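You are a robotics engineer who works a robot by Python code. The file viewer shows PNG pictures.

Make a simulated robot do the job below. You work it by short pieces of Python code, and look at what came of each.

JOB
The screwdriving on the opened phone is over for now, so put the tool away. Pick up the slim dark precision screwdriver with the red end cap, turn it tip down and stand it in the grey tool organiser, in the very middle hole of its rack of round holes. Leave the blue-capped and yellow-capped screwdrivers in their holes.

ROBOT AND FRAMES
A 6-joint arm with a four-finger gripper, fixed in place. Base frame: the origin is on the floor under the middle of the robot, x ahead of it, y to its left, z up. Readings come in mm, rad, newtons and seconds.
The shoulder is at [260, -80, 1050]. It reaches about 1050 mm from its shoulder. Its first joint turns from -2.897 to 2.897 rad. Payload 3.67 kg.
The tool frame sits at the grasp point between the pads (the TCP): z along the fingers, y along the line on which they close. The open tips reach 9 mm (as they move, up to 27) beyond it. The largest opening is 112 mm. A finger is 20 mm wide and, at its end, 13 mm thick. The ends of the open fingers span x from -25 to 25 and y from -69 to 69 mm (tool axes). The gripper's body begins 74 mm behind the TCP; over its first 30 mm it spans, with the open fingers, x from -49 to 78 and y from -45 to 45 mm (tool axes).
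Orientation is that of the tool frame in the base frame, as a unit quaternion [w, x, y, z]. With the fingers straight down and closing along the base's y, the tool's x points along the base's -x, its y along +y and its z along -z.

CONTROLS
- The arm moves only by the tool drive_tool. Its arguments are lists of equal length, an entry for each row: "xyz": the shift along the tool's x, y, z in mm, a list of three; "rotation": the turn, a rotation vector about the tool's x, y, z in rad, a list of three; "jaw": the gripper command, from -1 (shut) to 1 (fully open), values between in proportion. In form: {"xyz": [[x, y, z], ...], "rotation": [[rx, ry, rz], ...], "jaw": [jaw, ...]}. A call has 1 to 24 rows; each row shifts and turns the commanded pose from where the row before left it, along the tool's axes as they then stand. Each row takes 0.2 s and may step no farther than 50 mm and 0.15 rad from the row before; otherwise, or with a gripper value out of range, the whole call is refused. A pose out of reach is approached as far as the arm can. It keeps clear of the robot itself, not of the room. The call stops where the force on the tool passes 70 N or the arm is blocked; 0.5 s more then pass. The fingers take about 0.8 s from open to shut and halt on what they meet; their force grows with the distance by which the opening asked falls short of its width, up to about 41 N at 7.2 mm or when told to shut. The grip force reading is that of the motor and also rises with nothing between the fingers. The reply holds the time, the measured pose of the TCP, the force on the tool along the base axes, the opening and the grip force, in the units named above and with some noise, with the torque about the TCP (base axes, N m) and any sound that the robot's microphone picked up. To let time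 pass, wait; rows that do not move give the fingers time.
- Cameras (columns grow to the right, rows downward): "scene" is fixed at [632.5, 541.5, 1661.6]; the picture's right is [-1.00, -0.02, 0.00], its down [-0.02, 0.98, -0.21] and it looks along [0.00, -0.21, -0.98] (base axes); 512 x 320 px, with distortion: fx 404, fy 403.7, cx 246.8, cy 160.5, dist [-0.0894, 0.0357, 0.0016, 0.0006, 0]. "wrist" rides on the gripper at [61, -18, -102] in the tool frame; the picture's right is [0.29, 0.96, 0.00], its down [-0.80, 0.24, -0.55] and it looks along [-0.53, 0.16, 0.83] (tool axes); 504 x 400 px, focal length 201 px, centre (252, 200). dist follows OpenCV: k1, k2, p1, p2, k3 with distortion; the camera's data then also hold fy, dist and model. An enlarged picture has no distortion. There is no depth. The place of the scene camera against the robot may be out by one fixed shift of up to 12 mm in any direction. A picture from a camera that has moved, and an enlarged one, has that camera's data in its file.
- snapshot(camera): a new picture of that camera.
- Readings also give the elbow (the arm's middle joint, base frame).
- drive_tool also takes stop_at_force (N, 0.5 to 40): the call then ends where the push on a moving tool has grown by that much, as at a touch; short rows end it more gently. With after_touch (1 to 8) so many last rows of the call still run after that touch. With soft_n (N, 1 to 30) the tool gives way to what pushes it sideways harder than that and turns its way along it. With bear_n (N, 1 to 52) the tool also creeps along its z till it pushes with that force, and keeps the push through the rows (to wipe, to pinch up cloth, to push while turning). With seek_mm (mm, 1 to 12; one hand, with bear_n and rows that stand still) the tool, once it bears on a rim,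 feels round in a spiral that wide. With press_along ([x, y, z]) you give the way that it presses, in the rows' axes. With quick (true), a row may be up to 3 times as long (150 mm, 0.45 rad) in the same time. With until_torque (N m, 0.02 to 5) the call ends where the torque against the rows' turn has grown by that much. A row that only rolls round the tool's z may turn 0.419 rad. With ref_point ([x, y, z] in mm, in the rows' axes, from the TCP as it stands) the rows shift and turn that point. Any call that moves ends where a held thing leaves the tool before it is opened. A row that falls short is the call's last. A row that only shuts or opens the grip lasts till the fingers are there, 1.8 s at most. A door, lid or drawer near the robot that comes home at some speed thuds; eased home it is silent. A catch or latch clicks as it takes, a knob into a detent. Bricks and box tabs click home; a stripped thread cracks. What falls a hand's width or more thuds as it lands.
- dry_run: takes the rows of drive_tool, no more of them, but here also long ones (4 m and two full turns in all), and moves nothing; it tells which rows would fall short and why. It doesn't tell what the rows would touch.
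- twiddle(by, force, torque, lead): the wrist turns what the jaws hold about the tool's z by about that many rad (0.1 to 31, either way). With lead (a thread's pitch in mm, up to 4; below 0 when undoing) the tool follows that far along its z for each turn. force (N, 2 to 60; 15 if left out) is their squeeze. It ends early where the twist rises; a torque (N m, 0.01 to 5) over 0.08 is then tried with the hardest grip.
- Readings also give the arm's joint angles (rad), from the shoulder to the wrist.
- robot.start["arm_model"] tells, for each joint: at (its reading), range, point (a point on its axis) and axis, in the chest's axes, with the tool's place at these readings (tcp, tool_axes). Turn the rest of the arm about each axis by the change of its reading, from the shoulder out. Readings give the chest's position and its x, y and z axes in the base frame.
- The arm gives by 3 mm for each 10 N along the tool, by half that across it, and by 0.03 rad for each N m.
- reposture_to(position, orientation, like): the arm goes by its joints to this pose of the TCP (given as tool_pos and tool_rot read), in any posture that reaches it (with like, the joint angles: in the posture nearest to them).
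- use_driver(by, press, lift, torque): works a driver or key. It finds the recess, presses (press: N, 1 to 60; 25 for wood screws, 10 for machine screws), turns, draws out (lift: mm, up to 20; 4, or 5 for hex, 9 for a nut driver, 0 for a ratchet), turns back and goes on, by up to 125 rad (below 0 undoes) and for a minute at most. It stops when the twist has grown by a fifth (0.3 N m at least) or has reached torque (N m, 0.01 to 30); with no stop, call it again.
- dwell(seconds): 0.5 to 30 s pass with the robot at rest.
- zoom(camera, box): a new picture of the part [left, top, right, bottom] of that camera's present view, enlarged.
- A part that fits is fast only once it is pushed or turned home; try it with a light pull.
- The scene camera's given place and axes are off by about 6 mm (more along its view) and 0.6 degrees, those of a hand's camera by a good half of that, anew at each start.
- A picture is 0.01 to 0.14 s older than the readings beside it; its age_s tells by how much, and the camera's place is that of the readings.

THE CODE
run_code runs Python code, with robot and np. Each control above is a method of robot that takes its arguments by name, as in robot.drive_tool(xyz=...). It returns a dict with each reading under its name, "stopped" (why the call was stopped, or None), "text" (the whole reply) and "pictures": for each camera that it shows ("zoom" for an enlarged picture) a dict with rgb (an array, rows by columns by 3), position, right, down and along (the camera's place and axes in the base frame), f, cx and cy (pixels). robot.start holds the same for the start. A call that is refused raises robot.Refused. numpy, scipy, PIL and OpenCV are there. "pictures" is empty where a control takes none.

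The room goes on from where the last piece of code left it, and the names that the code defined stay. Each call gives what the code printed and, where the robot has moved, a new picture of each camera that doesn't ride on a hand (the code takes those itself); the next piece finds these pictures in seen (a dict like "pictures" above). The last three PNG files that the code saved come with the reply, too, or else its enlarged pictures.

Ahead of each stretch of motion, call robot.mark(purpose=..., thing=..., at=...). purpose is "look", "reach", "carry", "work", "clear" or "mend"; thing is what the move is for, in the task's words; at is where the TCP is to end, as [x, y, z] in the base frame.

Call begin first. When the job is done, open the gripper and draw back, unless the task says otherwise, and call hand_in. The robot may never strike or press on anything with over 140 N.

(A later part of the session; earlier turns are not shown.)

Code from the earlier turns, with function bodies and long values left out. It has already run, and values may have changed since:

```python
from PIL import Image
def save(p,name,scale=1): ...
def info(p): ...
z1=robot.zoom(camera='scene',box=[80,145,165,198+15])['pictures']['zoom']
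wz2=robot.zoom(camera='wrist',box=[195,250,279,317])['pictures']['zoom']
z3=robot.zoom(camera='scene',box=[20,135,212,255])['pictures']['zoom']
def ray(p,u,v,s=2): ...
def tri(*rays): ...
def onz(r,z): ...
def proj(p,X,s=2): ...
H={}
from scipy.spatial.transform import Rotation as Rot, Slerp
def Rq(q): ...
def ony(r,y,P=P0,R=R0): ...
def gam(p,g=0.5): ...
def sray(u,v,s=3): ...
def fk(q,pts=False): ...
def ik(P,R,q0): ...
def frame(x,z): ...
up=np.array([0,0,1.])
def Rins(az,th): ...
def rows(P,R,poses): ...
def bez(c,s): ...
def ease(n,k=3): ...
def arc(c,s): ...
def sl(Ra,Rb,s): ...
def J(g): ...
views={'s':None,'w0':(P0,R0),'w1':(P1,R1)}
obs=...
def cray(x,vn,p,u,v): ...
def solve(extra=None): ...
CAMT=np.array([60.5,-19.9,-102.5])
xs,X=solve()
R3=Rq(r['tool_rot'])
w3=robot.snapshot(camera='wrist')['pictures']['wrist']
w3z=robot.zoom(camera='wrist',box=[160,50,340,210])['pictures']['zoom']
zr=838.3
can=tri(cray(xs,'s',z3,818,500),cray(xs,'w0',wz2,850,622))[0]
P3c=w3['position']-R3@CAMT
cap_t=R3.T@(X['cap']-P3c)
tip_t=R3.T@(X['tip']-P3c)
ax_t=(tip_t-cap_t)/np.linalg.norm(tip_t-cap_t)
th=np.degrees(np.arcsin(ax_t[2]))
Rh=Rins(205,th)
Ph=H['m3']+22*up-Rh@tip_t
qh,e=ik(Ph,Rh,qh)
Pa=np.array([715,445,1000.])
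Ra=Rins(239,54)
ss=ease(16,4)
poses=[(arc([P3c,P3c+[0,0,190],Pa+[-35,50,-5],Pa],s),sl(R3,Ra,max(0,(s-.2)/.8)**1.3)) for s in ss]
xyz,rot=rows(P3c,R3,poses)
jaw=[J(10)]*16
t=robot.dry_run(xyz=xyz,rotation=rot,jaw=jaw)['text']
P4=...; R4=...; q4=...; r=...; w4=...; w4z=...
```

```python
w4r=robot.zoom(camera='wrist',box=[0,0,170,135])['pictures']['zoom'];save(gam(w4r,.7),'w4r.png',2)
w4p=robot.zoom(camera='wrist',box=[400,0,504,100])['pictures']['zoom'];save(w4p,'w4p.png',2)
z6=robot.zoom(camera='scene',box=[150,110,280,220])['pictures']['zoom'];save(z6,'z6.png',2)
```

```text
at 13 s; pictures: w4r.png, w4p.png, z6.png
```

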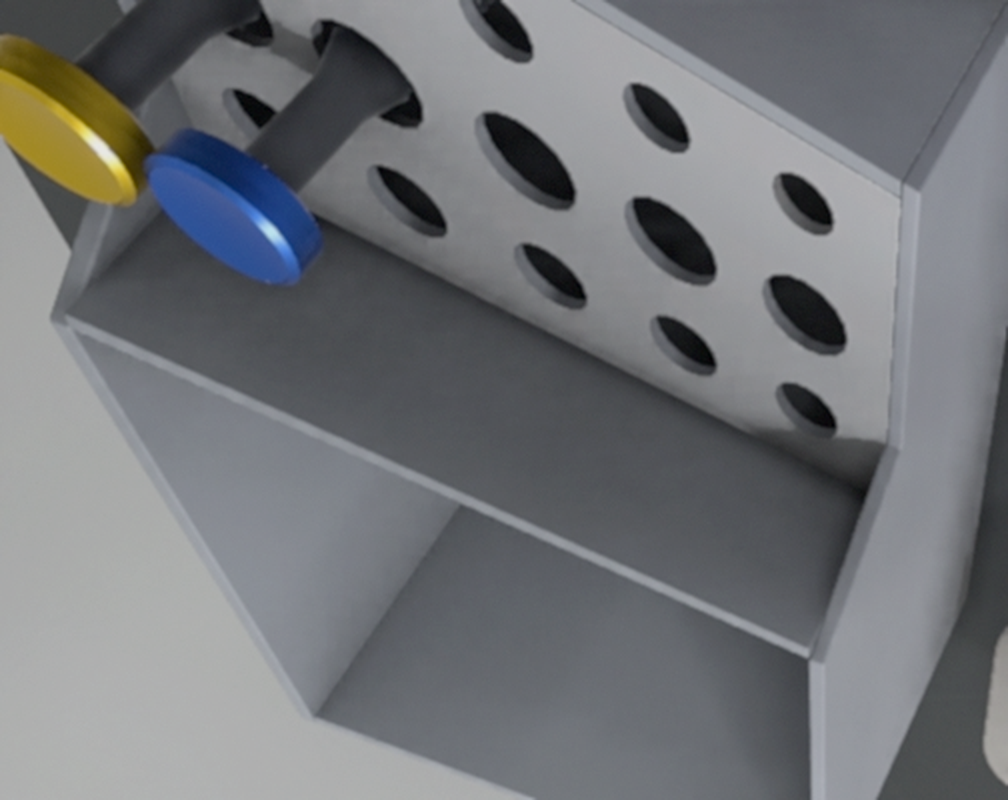

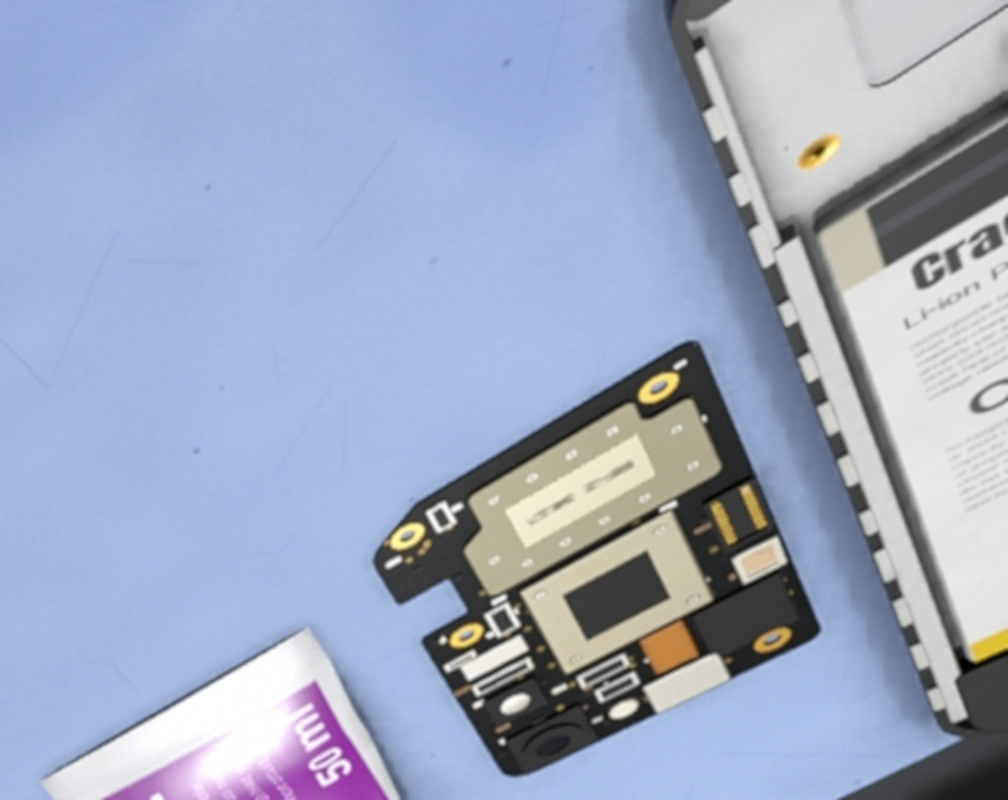

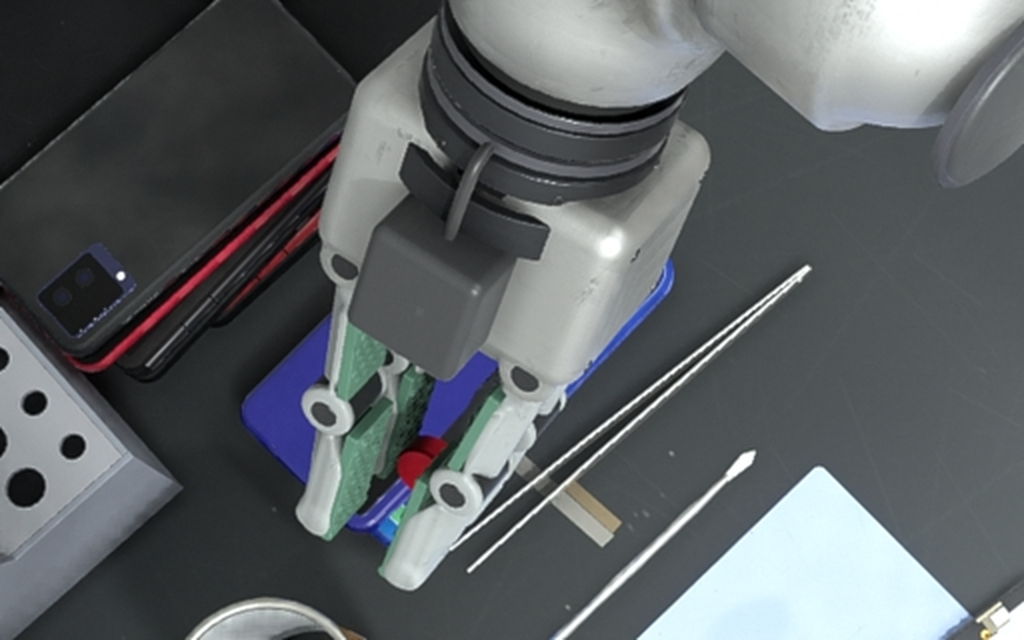

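```python
P4c=w4['position']-R4@CAMT;print(P4c,P4,fk(q4)[0])
views['w4']=(P4c,R4)
for n,o in dict(gold=(w4z,857,31),plhole=(w4z,804,140),sp1=(w4p,208,187),sp3=(w4p,196,451),sp4=(w4p,506,63),sp5=(w4p,434,260),screw=(w4p,819,152),pcb=(w4p,658,387),f5=(w4r,804,203),m5=(w4r,805,314),otop=(w4r,918,183)).items(): obs[n].append(('w4',)+o)
for n,a,b in [('m3',(z1,479,316),(526,160)),('m4',(z1,539,385),(671,240)),('b3',(z1,403,381),(551,276)),('b5',(z1,525,522),(806,409)),('b2',(z1,342,311),(408,201)),('f4',(z1,614,320),(657,117)),('b4',(z1,464,451),(684,345)),
              ('blue',(z1,337,217),(222,217)),('wallA',(z3,524,394),(822,660)),('wallB',(z3,283,606),None),('wallC',(z3,96,373),(312,717))]:
    if b: obs[n]=[('s',)+a,('w4',w4r)+b]
obs['tweez']=[('s',z3,692,513),('w4',w4z,272,431)]
def ex(X):
    zz=np.array([X[n][2] for n in ('m3','m4','m5','b2','b3','b4','b5','f4','f5')]);return [(zz-zz.mean())/.2]
xs,X=solve(ex)
print('can',tri(cray(xs,'s',z3,818,500),cray(xs,'w0',wz2,850,622),cray(xs,'w4',w4z,432,316)))
def sproj(p,Xw,s=2):
    d=Rot.from_rotvec(-xs[3:6]/1000).apply(np.array(Xw)-p['position']-xs[:3]);return proj(p,p['position']+d,s).round(0)
for t in [(-25,-9,20.5),(-25,9,20.5),cap_t-4.3*ax_t]:print(t,sproj(z6,P4c+R4@np.array(t)))
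```

```text
[715.67138002 443.20632545 998.38787001] [713.4 442.9 998.9] [ 713.26270197  442.69537614 1000.71321259]
cost 14.519256212120446 scene [-1.8  3.9  7.3 -5.3 -2.9 -2.9] wrist [-0.1  0.6  6.  -3.5  7.9  5. ] tipz [ 6.6 25.8  0.1  0.3] [1.8 2.2 0.5 0.4]
gold [686.8 524.8 754. ] [0.6 0.8 2. ]
phole [541.7 492.3 755.7] [0.5 0.6 1.8]
screw [530.9 517.5 755.9] [0.5 0.6 1.8]
pcb [532.6 547.2 753.6] [0.5 0.6 1.8]
sp1 [599.4 507.7 752.7] [0.5 0.7 1.8]
sp2 [653.8 517.3 752.7] [0.5 0.7 1.8]
sp3 [589.5 545.4 752.7] [0.5 0.7 1.8]
sp4 [569.4 500.6 752.7] [0.5 0.6 1.8]
sp5 [568.1 523.5 752.7] [0.5 0.7 1.8]
sp6 [687.7 518.5 752.7] [0.5 0.8 1.8]
cap [642.  548.1 761.4] [0.5 0.8 1.8]
plhole [701.3 553.3 753.9] [0.6 0.8 2. ]
tip [606.2 442.1 754.4] [0.6 0.7 1.9]
tspeck [685.4 465.8 750.7] [0.7 0.8 2. ]
obase [839.2 420.8 750.7] [1.2 1.1 2.1]
otop [839.5 420.3 831.6] [1.2 1.  2.1]
f5 [861.6 417.5 831.8] [1.2 1.1 2. ]
m5 [877.3 432.8 831.8] [1.3 1.1 2. ]
flash [853.7 349.2 811.2] [1.4 1.1 2.2]
m3 [907.7 401.1 831.8] [1.5 1.2 2. ]
m4 [892.7 416.8 831.8] [1.4 1.2 2. ]
b3 [923.6 416.3 831.8] [1.5 1.2 2. ]
b5 [893.3 447.9 831.8] [1.3 1.2 2. ]
b2 [938.9 400.5 831.8] [1.6 1.3 2. ]
f4 [876.9 401.7 831.8] [1.3 1.1 2. ]
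b4 [908.4 432.1 831.8] [1.4 1.2 2. ]
blue [928.9 385.5 867.9] [1.7 1.3 2.1]
wallA [892.9 471.4 874.6] [1.5 1.3 2.1]
wallC [1058.   466.4  873.1] [2.4 1.7 2.5]
tweez [824.2 515.1 882.1] [1.1 1.3 2.1]
can (array([781.9, 508.5, 857.8]), [0.06, 1.12, 1.09])
(-25, -9, 20.5) [330. 531.]
(-25, 9, 20.5) [381. 564.]
[1.15685374e+01 4.46216995e-03 1.49285796e+01] [425. 460.]
at 13 s; pictures: none, as the robot has not moved
```

```python
cap_t=R3.T@(X['cap']-P3c);tip_t=R3.T@(X['tip']-P3c);print(cap_t,tip_t)
ax_t=(tip_t-cap_t)/np.linalg.norm(tip_t-cap_t);th=np.degrees(np.arcsin(ax_t[2]));print('theta',th)
print('blue phone',tri(cray(xs,'s',z3,941,281),cray(xs,'w0',wz2,478,152)))
print('stack edge',[onz(cray(xs,'s',z3,u,v),z) for u,v,z in [(660,207,800),(895,5,800),(712,213,785),(950,0,770)]])
hole=X['m3'].copy()
Rh=Rins(205,th);Ph=hole+22*up-Rh@tip_t
qh,e=ik(Ph,Rh,qh);print(Ph,qh.round(2))
def fend(q):
    q2=q.copy();q2[4]+=np.pi
    return (fk(q,True)[2][5]+fk(q2,True)[2][5])/2
for s in np.linspace(0,1,9):
    qq=q4+(qh-q4)*s;p,r_=fk(qq);tp=p+r_@tip_t;print(round(s,2),p.round(0),tp.round(0),round(np.linalg.norm((tp-can)[:2])),fend(qq).round(0))
Ri=Rins(184,th);Pi=hole-79*up-Ri@tip_t;qi,e=ik(Pi,Ri,qh);print(Pi,qi.round(2),fend(qi).round(0),fk(qi,True)[2][5].round(0))
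for t in [(78,-45,-74),(78,-18,-104),(78,10,-130),(30,45,-74),(30,45,-130)]:print(t,(Pi+Ri@np.array(t)).round(0))
```

```text
[15.88770451  0.0602433  20.8613227 ] [127.59159109   0.62703494  30.31197317]
theta 4.835901769007519
blue phone (array([749.2, 409.8, 776.1]), [0.53, 0.53])
stack edge [array([866.8, 384.1, 800. ]), array([771.2, 293.3, 800. ]), array([848.2, 383.6, 785. ]), array([751.4, 281.8, 770. ])]
[890.34946423 392.27157547 983.48756273] [-0.84  0.82 -0.    1.72  0.5  -0.94 -0.28]
0.0 [ 713.  443. 1001.] [669. 370. 901.] 179 [ 592.  370. 1202.]
0.12 [739. 454. 994.] [697. 394. 885.] 143 [ 601.  371. 1180.]
0.25 [765. 460. 989.] [726. 412. 873.] 111 [ 609.  371. 1158.]
0.38 [790. 461. 985.] [757. 426. 863.] 87 [ 618.  370. 1136.]
0.5 [815. 457. 983.] [789. 433. 857.] 77 [ 625.  368. 1113.]
0.62 [838. 447. 982.] [821. 434. 853.] 85 [ 632.  366. 1091.]
0.75 [859. 433. 982.] [852. 429. 851.] 107 [ 639.  362. 1068.]
0.88 [876. 415. 982.] [881. 418. 851.] 135 [ 645.  358. 1045.]
1.0 [890. 392. 983.] [908. 401. 854.] 166 [ 650.  353. 1022.]
[888.35347278 399.07674483 882.48756273] [-0.93  1.08 -0.    1.41  1.01 -1.09 -0.54] [652. 442. 938.] [653. 383. 903.]
(78, -45, -74) [811. 349. 811.]
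(78, -18, -104) [780. 373. 814.]
(78, 10, -130) [752. 400. 816.]
(30, 45, -74) [809. 439. 859.]
(30, 45, -130) [753. 435. 864.]
at 13 s; pictures: none, as the robot has not moved
```

```python
def Q(R):
    x,y,z,w=Rot.from_matrix(R).as_quat();return [float(w),float(x),float(y),float(z)]
robot.mark(purpose='carry',thing='slim dark precision screwdriver with the red end cap',at=Ph.round(0).tolist())
r=robot.reposture_to(position=Ph.tolist(),orientation=Q(Rh),like=qh.tolist());print(r['text'])
P5=np.array(r['tool_pos']);R5=Rq(r['tool_rot']);q5=np.array(r['joint angles'])
w5=robot.snapshot(camera='wrist')['pictures']['wrist'];save(w5,'w5.png',2);print(info(w5))
P5c=w5['position']-R5@CAMT
z7=robot.zoom(camera='scene',box=[75,148,160,201])['pictures']['zoom'];save(z7,'z7.png',2)
print(P5c,P5,Ph,'tip',P5c+R5@tip_t,'axis',R5@ax_t,sproj(z7,P5c+R5@tip_t),sproj(z7,hole))
```

```text
time_s: 14.5
tool_pos: [891.0, 391.6, 983.0]
tool_rot: [0.66, -0.161, 0.719, 0.147]
wrist_force: [-0.4, 0.4, 0.4]
wrist_torque: [0.02, 0.0, 0.01]
finger_gap: 18.1
gripper_force: 36.9
joint angles: [-0.838, 0.813, 0.0, 1.726, 0.499, -0.939, -0.276]
elbow: [482.3, 167.8, 1312.3]
chest position: [261.4, 1.3, 1049.3]
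chest axes: [[1.0, 0.0, -0.0016], [0.0, 1.0, -0.001], [0.0016, 0.001, 1.0]]
{'position': array([801.6, 329.6, 930.5]), 'right': array([-0.4304,  0.8557, -0.2873]), 'down': array([-0.5379,  0.0124,  0.8428]), 'along': array([0.7248, 0.5173, 0.455 ]), 'f': 200.6, 'cx': 252.0, 'cy': 200.0, 'age_s': 0.033}
[890.21376145 393.32210219 981.97431374] [891.  391.6 983. ] [890.34946423 392.27157547 983.48756273] tip [907.44824943 401.95635218 852.25444186] axis [-0.00290586  0.00296762 -0.99999137] [494. 353.] [530. 368.]
at 14 s; pictures: scene, w5.png, z7.png
```

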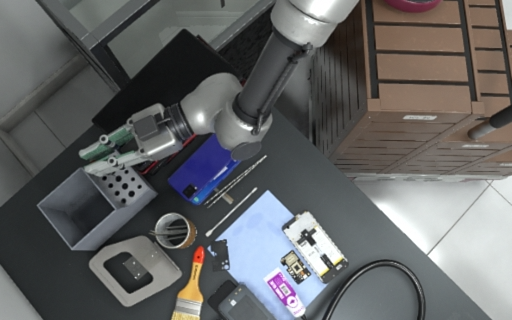

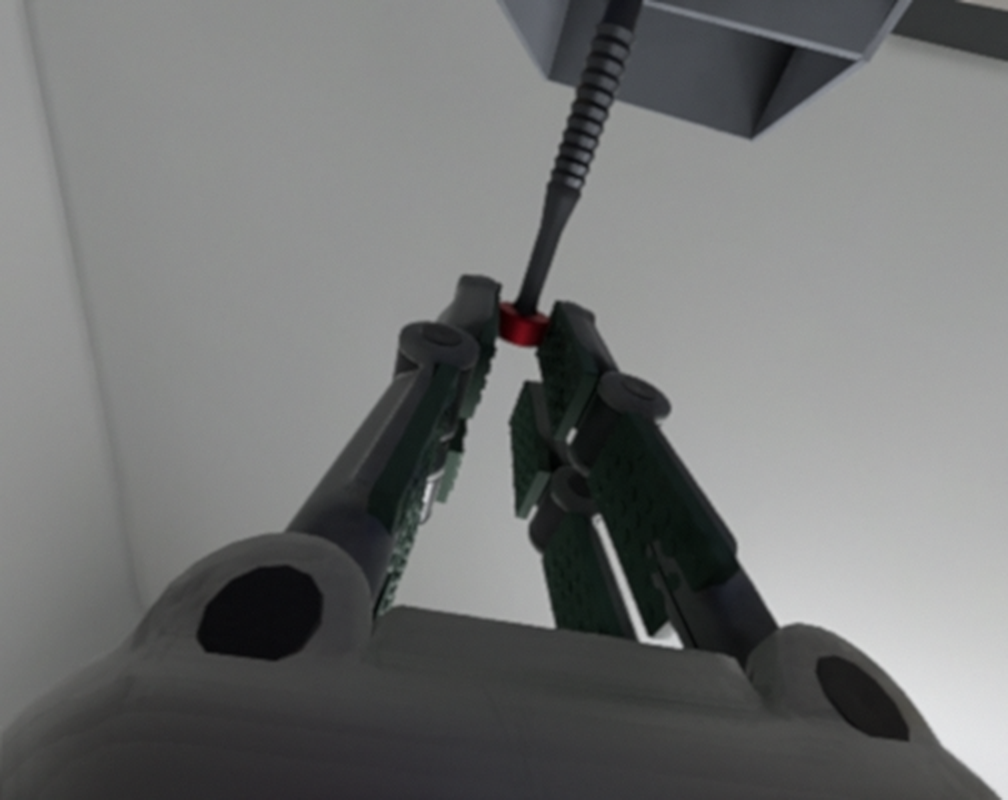

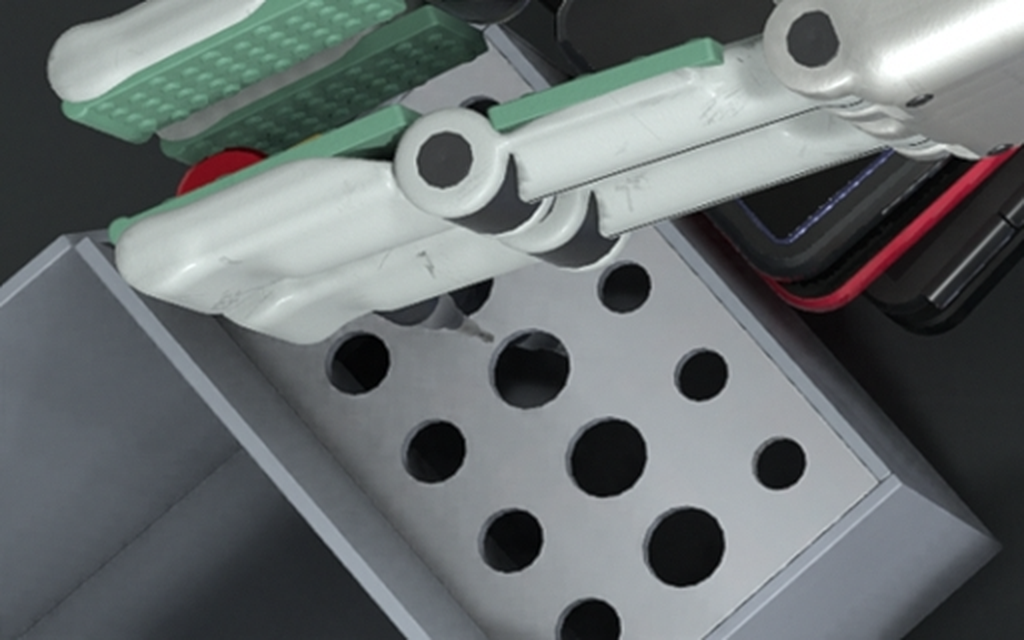

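```python
z8=robot.zoom(camera='scene',box=[82,152,132,184])['pictures']['zoom']
from PIL import ImageDraw
im=Image.fromarray(z8['rgb'].astype(np.uint8)).resize((1024,640),Image.LANCZOS);dr=ImageDraw.Draw(im)
for l in (0,19.5,26.8,39,116.3):
    u,v=sproj(z8,P5c+R5@(tip_t-l*ax_t));dr.ellipse([u-2,v-2,u+2,v+2],fill='yellow');print(l,u,v)
for a in np.linspace(0,6.28,40):
    u,v=sproj(z8,P5c+R5@(tip_t-115.8*ax_t)+9*np.array([np.cos(a),np.sin(a),0]));dr.ellipse([u-1,v-1,u+1,v+1],fill='yellow')
for h in (0,10,20,40,60):
    u,v=sproj(z8,hole+h*up);dr.ellipse([u-2,v-2,u+2,v+2],fill='cyan')
im.save('z8.png')
print(onz(cray(xs,'s',z7,492,341),852.5)-hole)
views['w5']=(P5c,R5);xs5=np.r_[xs[:40],np.zeros(6)]
w5z=robot.zoom(camera='wrist',box=[260,0,460,110])['pictures']['zoom'];save(w5z,'w5z.png',2)
def wproj(p,R,Xw,s=2):
    d=Rot.from_rotvec(-R@xs[9:12]/1000).apply(np.array(Xw)-p['position']-R@xs[6:9]);return proj(p,p['position']+d,s).round(0)
print(wproj(w5z,R5,X['wallA']),wproj(w5z,R5,X['wallC']),[wproj(w5z,R5,P5c+R5@(tip_t-l*ax_t)) for l in (39,72)])
```

```text
0 689.0 505.0
19.5 627.0 471.0
26.8 603.0 457.0
39 562.0 434.0
116.3 270.0 272.0
[ 0.18982741 -1.15886323 20.70519878]
[851. 167.] [ 53. 204.] [array([248.,  64.]), array([119., 460.])]
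at 14 s; pictures: z8.png, w5z.png
```

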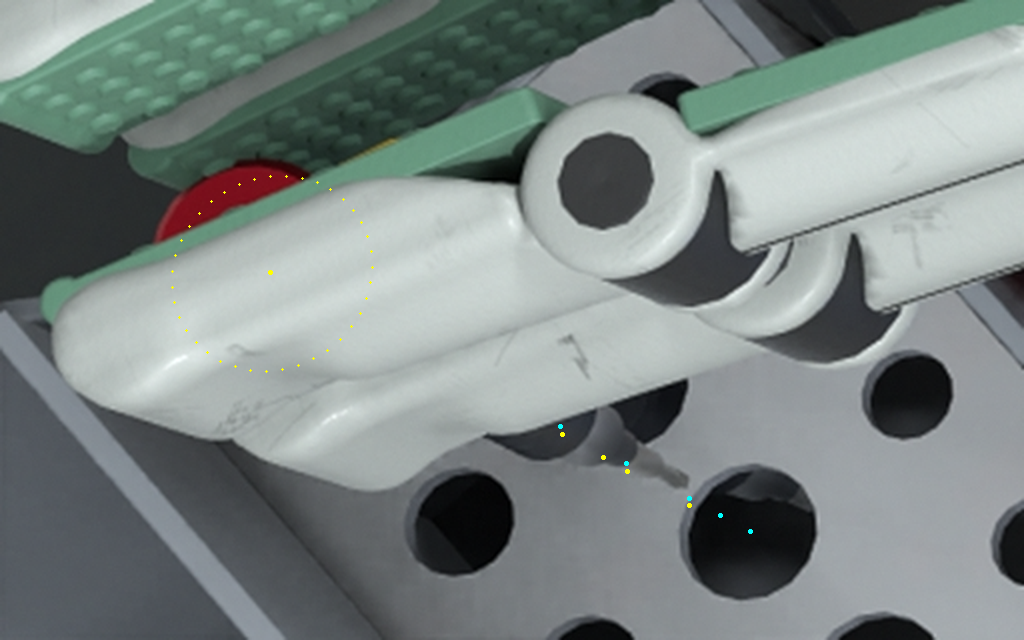

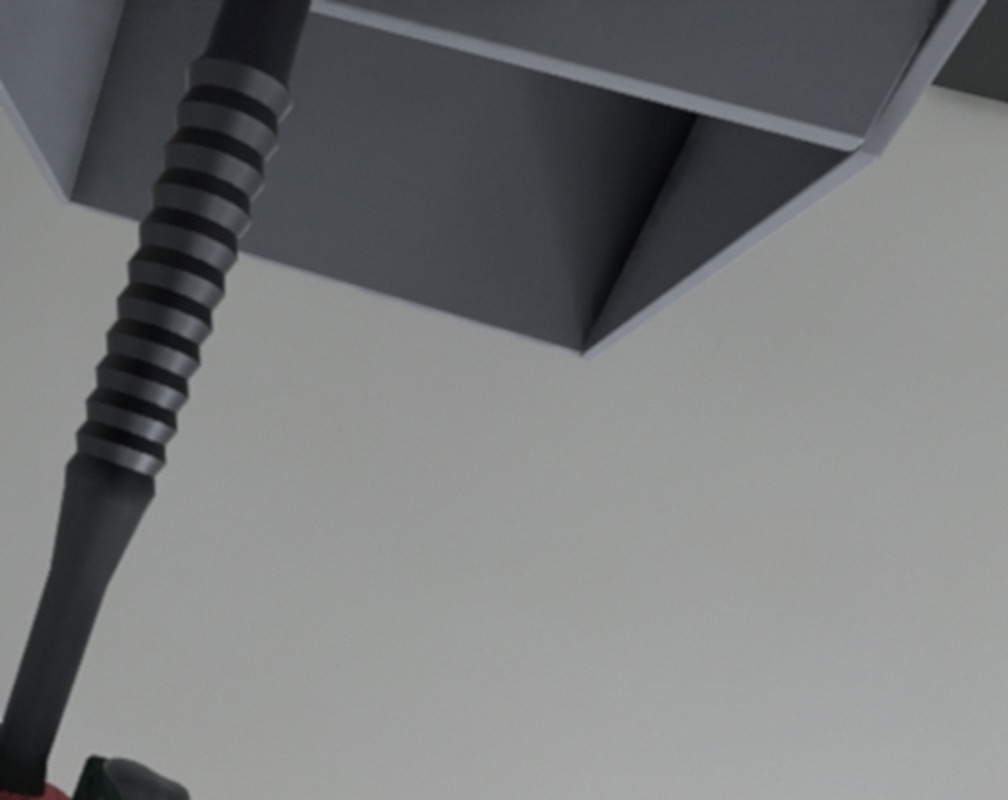

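```python
T5=P5c+R5@tip_t
n=10;poses=[]
for i in range(n):
    s=(i+1)/n;sr=min(1,s/.9);sr=sr*sr*(3-2*sr)
    Rr=Rot.from_rotvec(up*np.radians(-24)*sr).as_matrix()@R5
    T=T5+np.array([-.6,1.2,0])*min(1,s/.3)-up*58*s
    poses.append((T-Rr@tip_t,Rr))
xyz,rot=rows(P5c,R5,poses)
robot.mark(purpose='carry',thing='screwdriver with the red end cap, into the middle hole of the grey tool organiser',at=[888,401,883])
r=robot.drive_tool(xyz=xyz,rotation=rot,jaw=[J(10)]*n,stop_at_force=3);print(r['text'],r['stopped'])
P6=np.array(r['tool_pos']);R6=Rq(r['tool_rot'])
w6=robot.snapshot(camera='wrist')['pictures']['wrist'];save(w6,'w6.png',2)
P6c=w6['position']-R6@CAMT
w6z=robot.zoom(camera='wrist',box=[245,0,375,100])['pictures']['zoom'];save(gam(w6z,.7),'w6z.png',2)
z9=robot.zoom(camera='scene',box=[75,130,215,230])['pictures']['zoom'];save(z9,'z9.png',2)
print(P6c,'tip',P6c+R6@tip_t,P6+R6@tip_t,'axis',R6@ax_t,wproj(w6z,R6,hole))
```

```text
time_s: 17.3
tool_pos: [887.8, 400.9, 925.3]
tool_rot: [0.675, -0.008, 0.737, 0.006]
wrist_force: [0.5, -0.1, -1.1]
wrist_torque: [-0.02, 0.03, 0.01]
finger_gap: 18.1
gripper_force: 37.1
joint angles: [-0.932, 1.007, 0.0, 1.403, 1.103, -1.08, -0.642]
elbow: [486.5, 227.3, 1242.3]
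joints allow a turn about the tool's z of: [3.665, -2.269]
chest position: [261.4, 1.6, 1049.3]
chest axes: [[1.0, 0.0, -0.0016], [0.0, 1.0, -0.0012], [0.0016, 0.0012, 1.0]] None
[889.88973284 401.83536832 924.84190214] tip [908.88795397 402.58679567 795.08318005] [906.79822113 401.65142736 795.54127791] axis [-0.0034393  0.0030299 -0.9999895] [500.  16.]
at 17 s; pictures: scene, w6.png, w6z.png, z9.png
```

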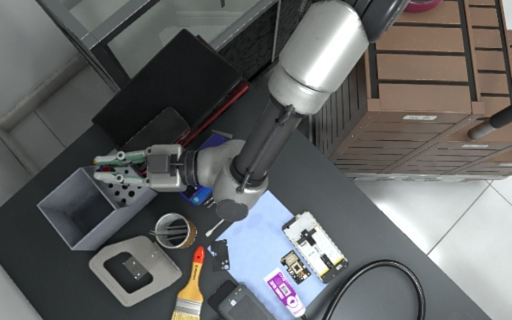

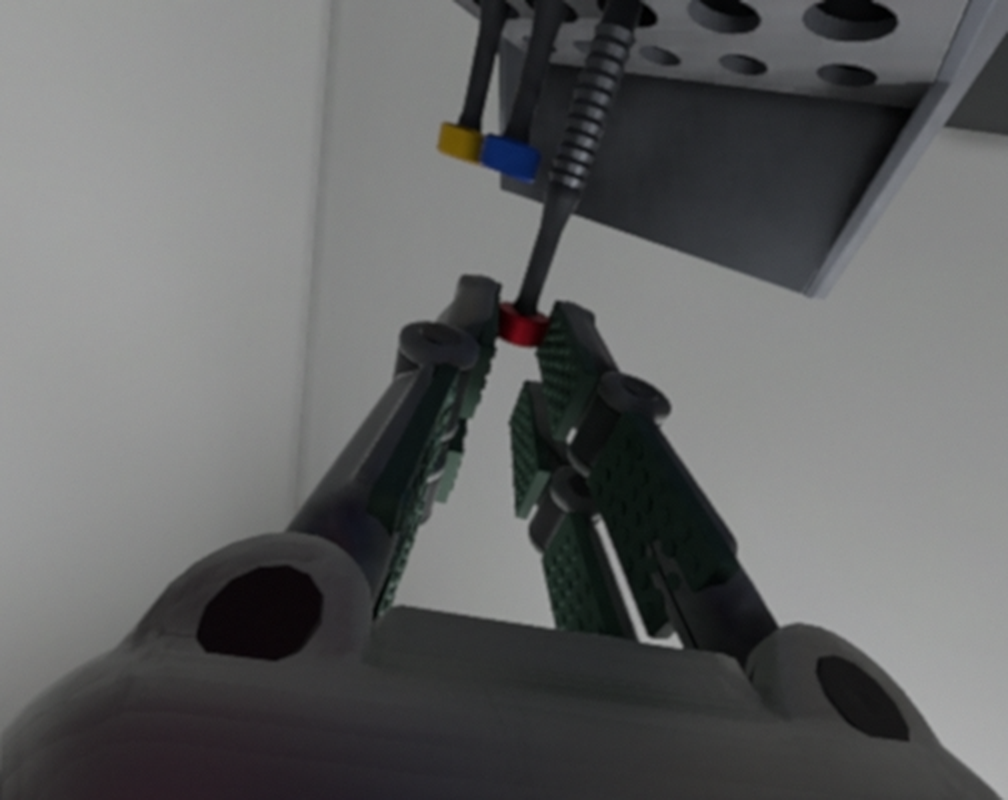

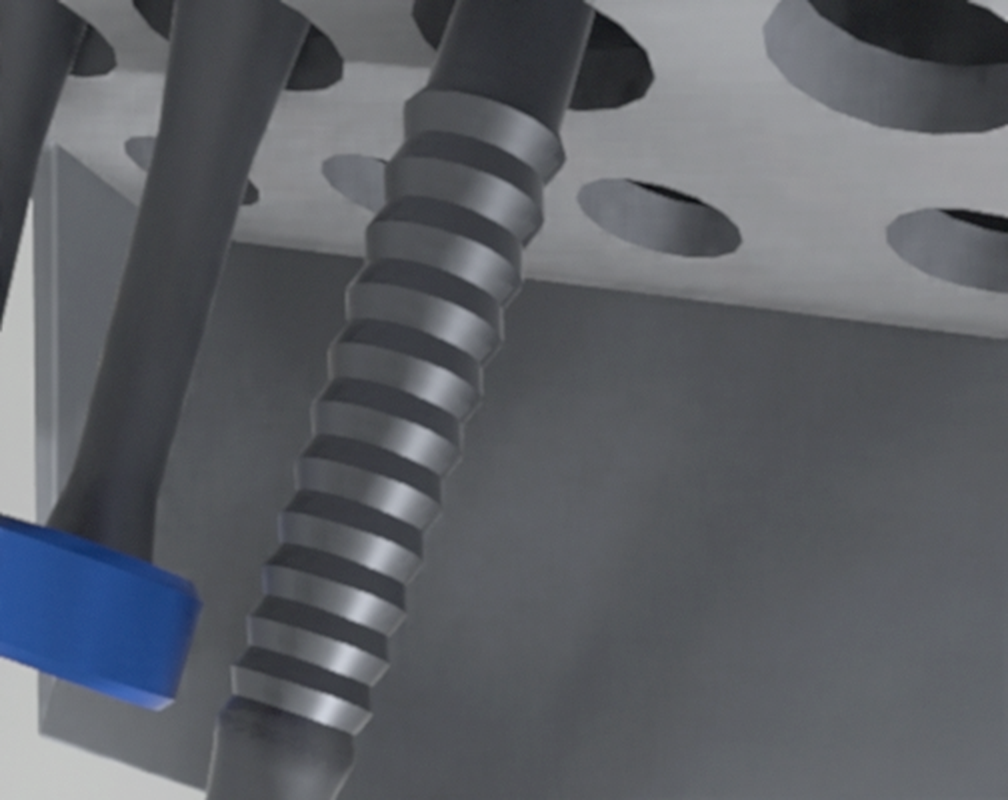

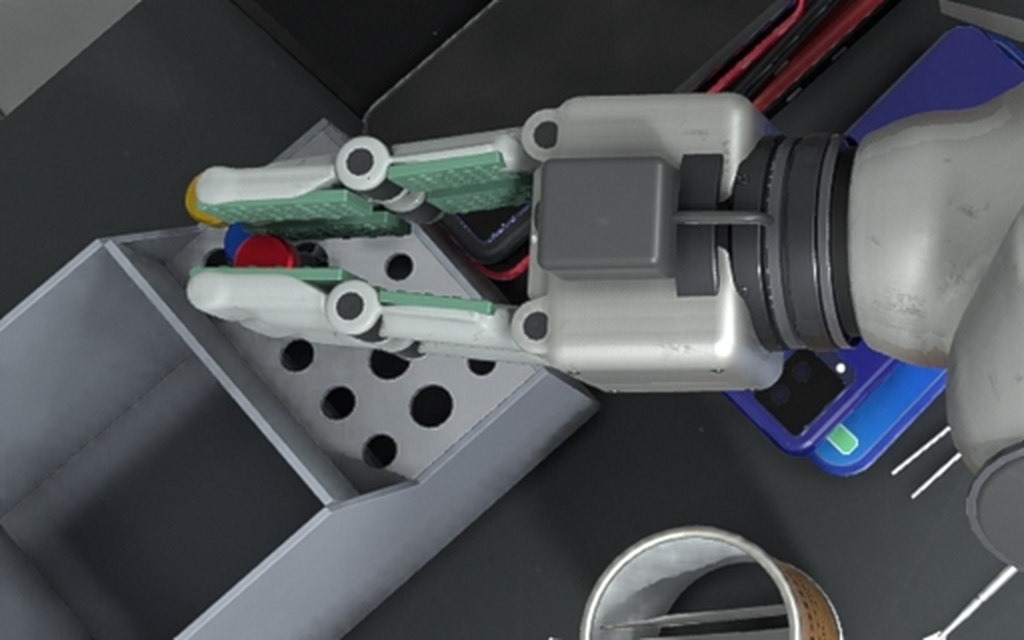

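```python
steps=[4]+[5]*6+[3,2]+[1]*8
xyz=[(R6.T@(np.array([0,.6 if i==0 else 0,-s]))).tolist() for i,s in enumerate(steps)]
robot.mark(purpose='carry',thing='screwdriver with the red end cap, into the middle hole of the grey tool organiser',at=[888,401,883])
r=robot.drive_tool(xyz=xyz,rotation=[[0,0,0]]*len(xyz),jaw=[J(10)]*len(xyz),stop_at_force=2.5);print(r['text'],r['stopped'])
P7=np.array(r['tool_pos']);R7=Rq(r['tool_rot'])
w7=robot.snapshot(camera='wrist')['pictures']['wrist'];save(w7,'w7.png',2)
P7c=w7['position']-R7@CAMT
w7z=robot.zoom(camera='wrist',box=[190,70,350,200])['pictures']['zoom'];save(gam(w7z,.7),'w7z.png',2)
z10=robot.zoom(camera='scene',box=[75,135,175,205])['pictures']['zoom'];save(z10,'z10.png',2)
print(P7c,'tip',P7c+R7@tip_t,P7+R7@tip_t,'axis',R7@ax_t)
```

```text
time_s: 20.9
tool_pos: [887.9, 401.8, 882.4]
tool_rot: [0.676, -0.007, 0.737, 0.006]
wrist_force: [0.6, 0.5, 1.2]
wrist_torque: [0.01, -0.06, 0.0]
finger_gap: 18.1
gripper_force: 37.1
joint angles: [-0.935, 1.089, 0.0, 1.372, 1.082, -1.107, -0.59]
elbow: [494.9, 238.9, 1212.6]
joints allow a turn about the tool's z of: [3.491, -2.269]
chest position: [261.3, 1.6, 1049.3]
chest axes: [[1.0, 0.0, -0.0016], [0.0, 1.0, -0.0012], [0.0016, 0.0012, 1.0]]
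stopped in row 15: the force on the tool changed by as much as was asked; the commanded pose now lies on the row's line, as far along as the tool got stopped in row 15: the force on the tool changed by as much as was asked; the commanded pose now lies on the row's line, as far along as the tool got
[889.9473851  403.00618858 881.52845246] tip [909.13660336 403.90653861 751.7987863 ] [907.08921826 402.70035003 752.67033385] axis [-0.00197115  0.0044005  -0.99998837]
at 21 s; pictures: scene, w7.png, w7z.png, z10.png
```

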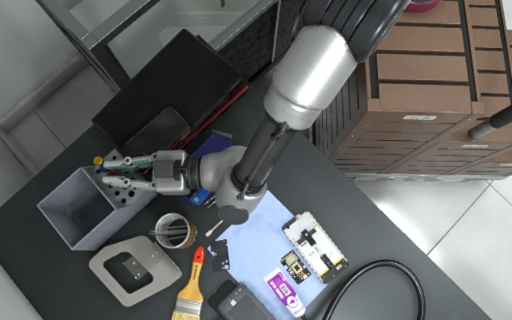

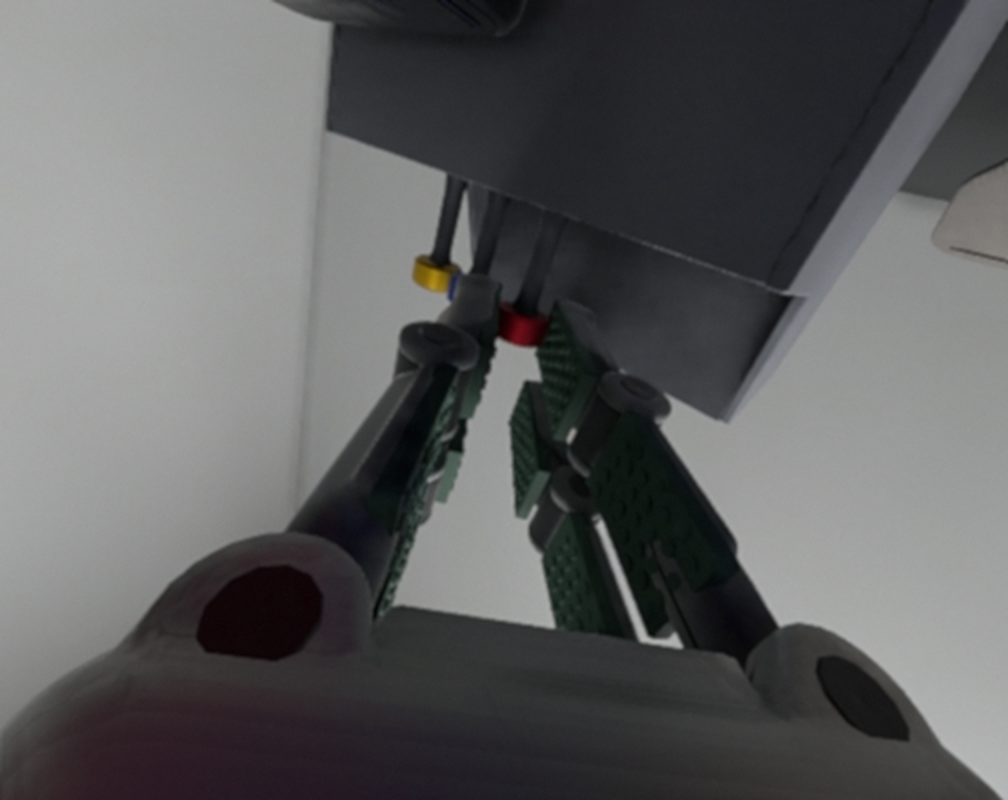

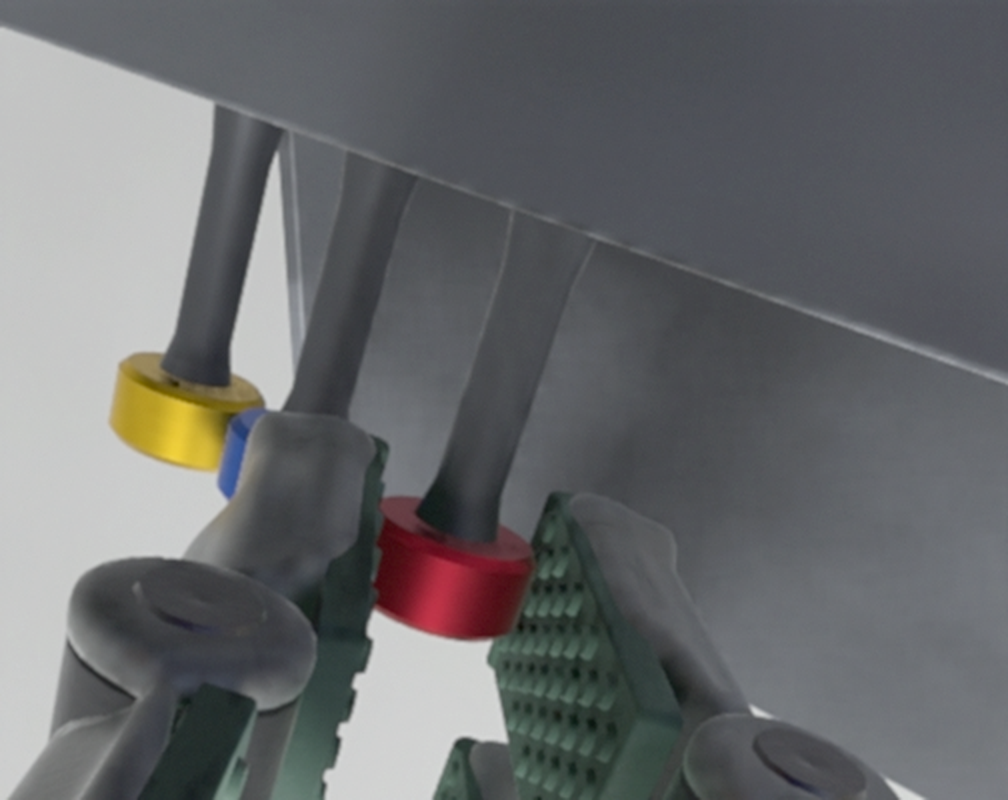

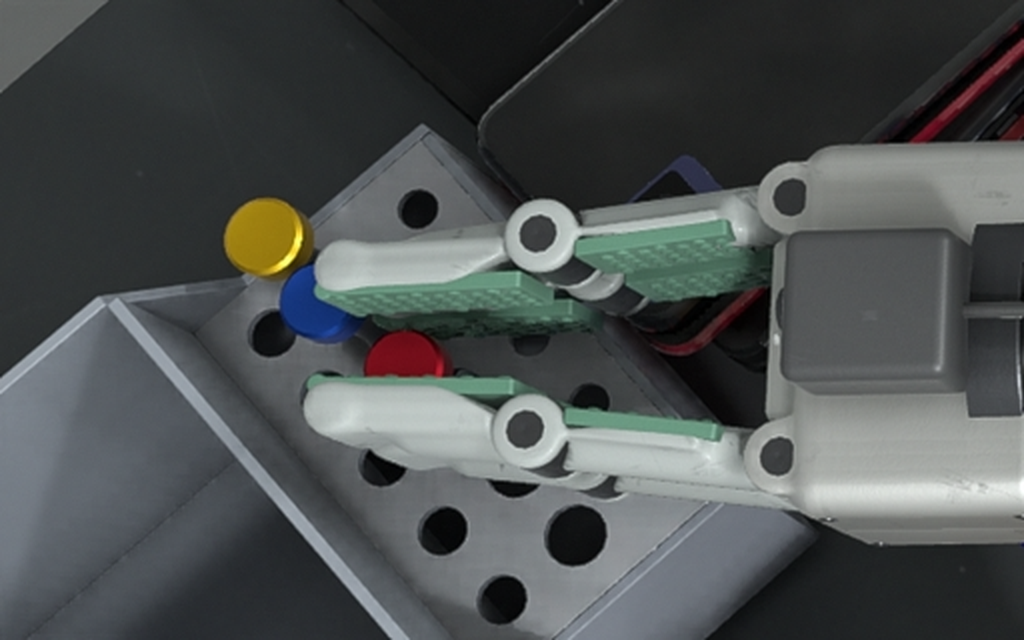

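```python
Pe=P7c+[-85,0,95]
robot.mark(purpose='clear',thing='screwdriver with the red end cap',at=Pe.round(0).tolist())
ss=ease(9,4)
poses=[(P7c,R7)]*4+[(arc([P7c,P7c+[-40,0,18],Pe],s),R7) for s in ss]
xyz,rot=rows(P7c,R7,poses)
jaw=[J(17),J(24),J(31),J(31)]+[J(31)]*5+[J(50),J(75),J(100),1.0]
r=robot.drive_tool(xyz=xyz,rotation=[[0,0,0]]*len(xyz),jaw=jaw);print(r['text'],r['stopped'])
w8=robot.snapshot(camera='wrist')['pictures']['wrist'];save(w8,'w8.png',2)
z11=robot.zoom(camera='scene',box=[80,145,165,213])['pictures']['zoom'];save(z11,'z11.png',2)
s1=robot.snapshot(camera='scene')['pictures']['scene'];save(s1,'s1.png',3)
```

```text
time_s: 23.9
tool_pos: [801.1, 401.9, 978.0]
tool_rot: [0.676, -0.008, 0.737, 0.006]
wrist_force: [-0.4, -0.4, -0.4]
wrist_torque: [0.03, 0.01, 0.01]
finger_gap: 111.9
gripper_force: 0.1
joint angles: [-1.045, 0.834, 0.0, 1.609, 1.189, -1.161, -0.642]
elbow: [432.3, 216.4, 1304.9]
joints allow a turn about the tool's z of: [3.665, -2.269]
chest position: [261.2, 1.5, 1049.4]
chest axes: [[1.0, 0.0, -0.0015], [0.0, 1.0, -0.0012], [0.0015, 0.0012, 1.0]] None
at 24 s; pictures: scene, w8.png, z11.png, s1.png
```

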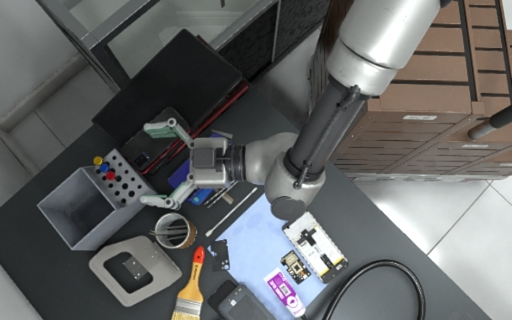

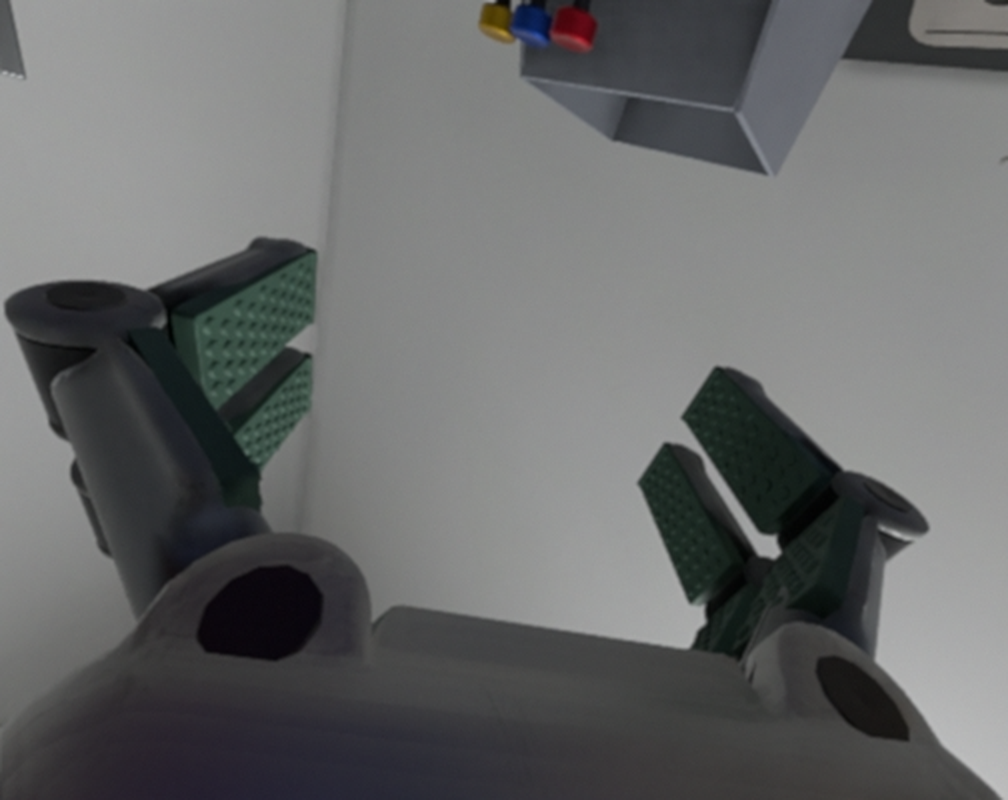

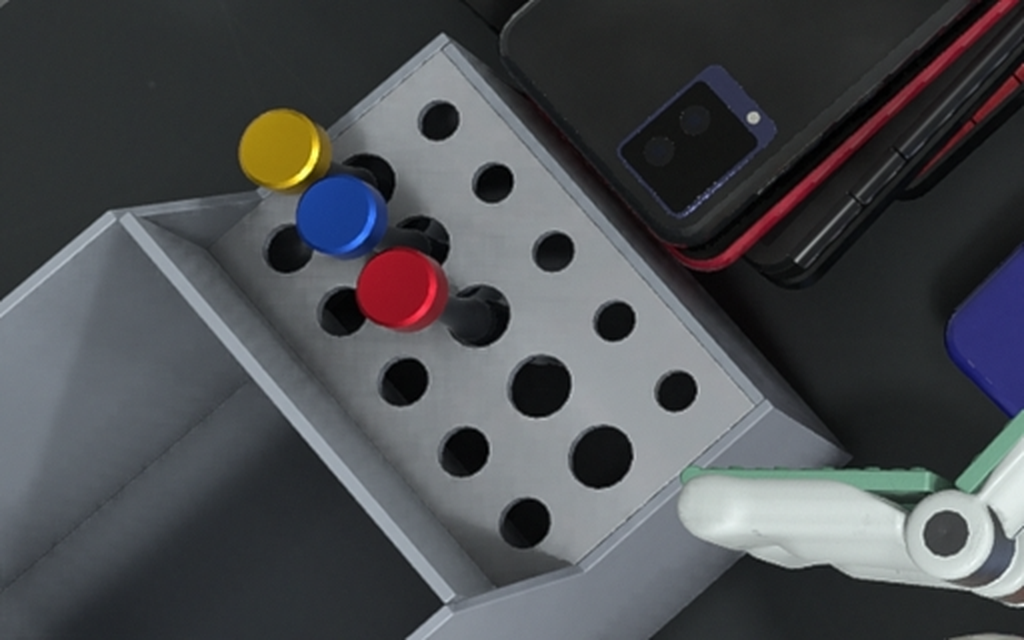

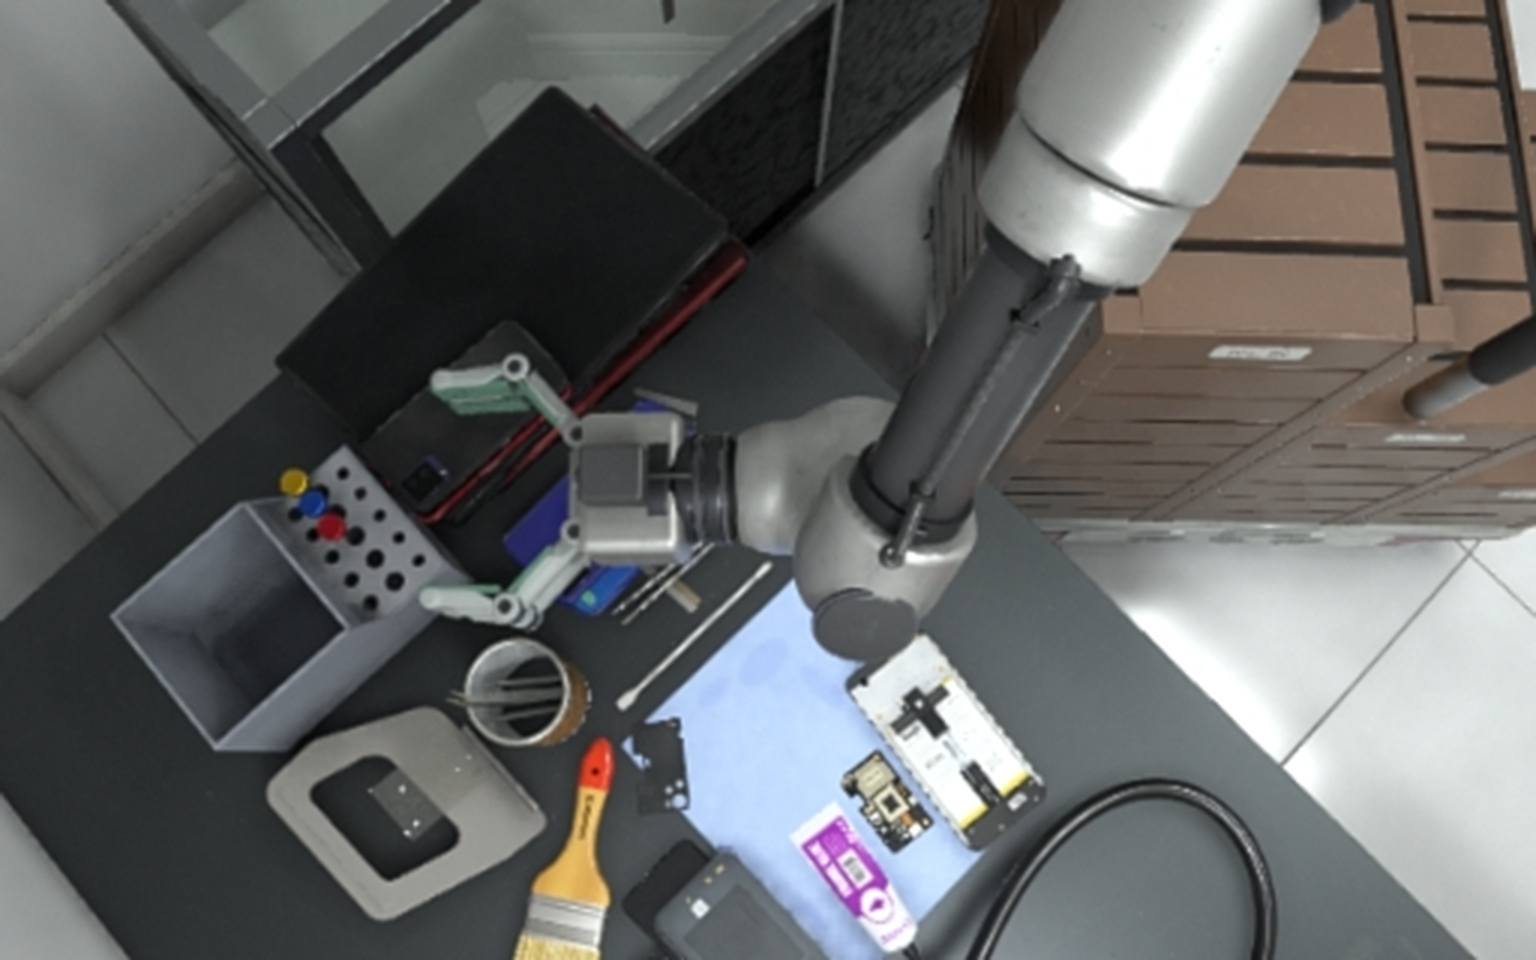

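Request:
hand_in()

```text
Handed in.
```

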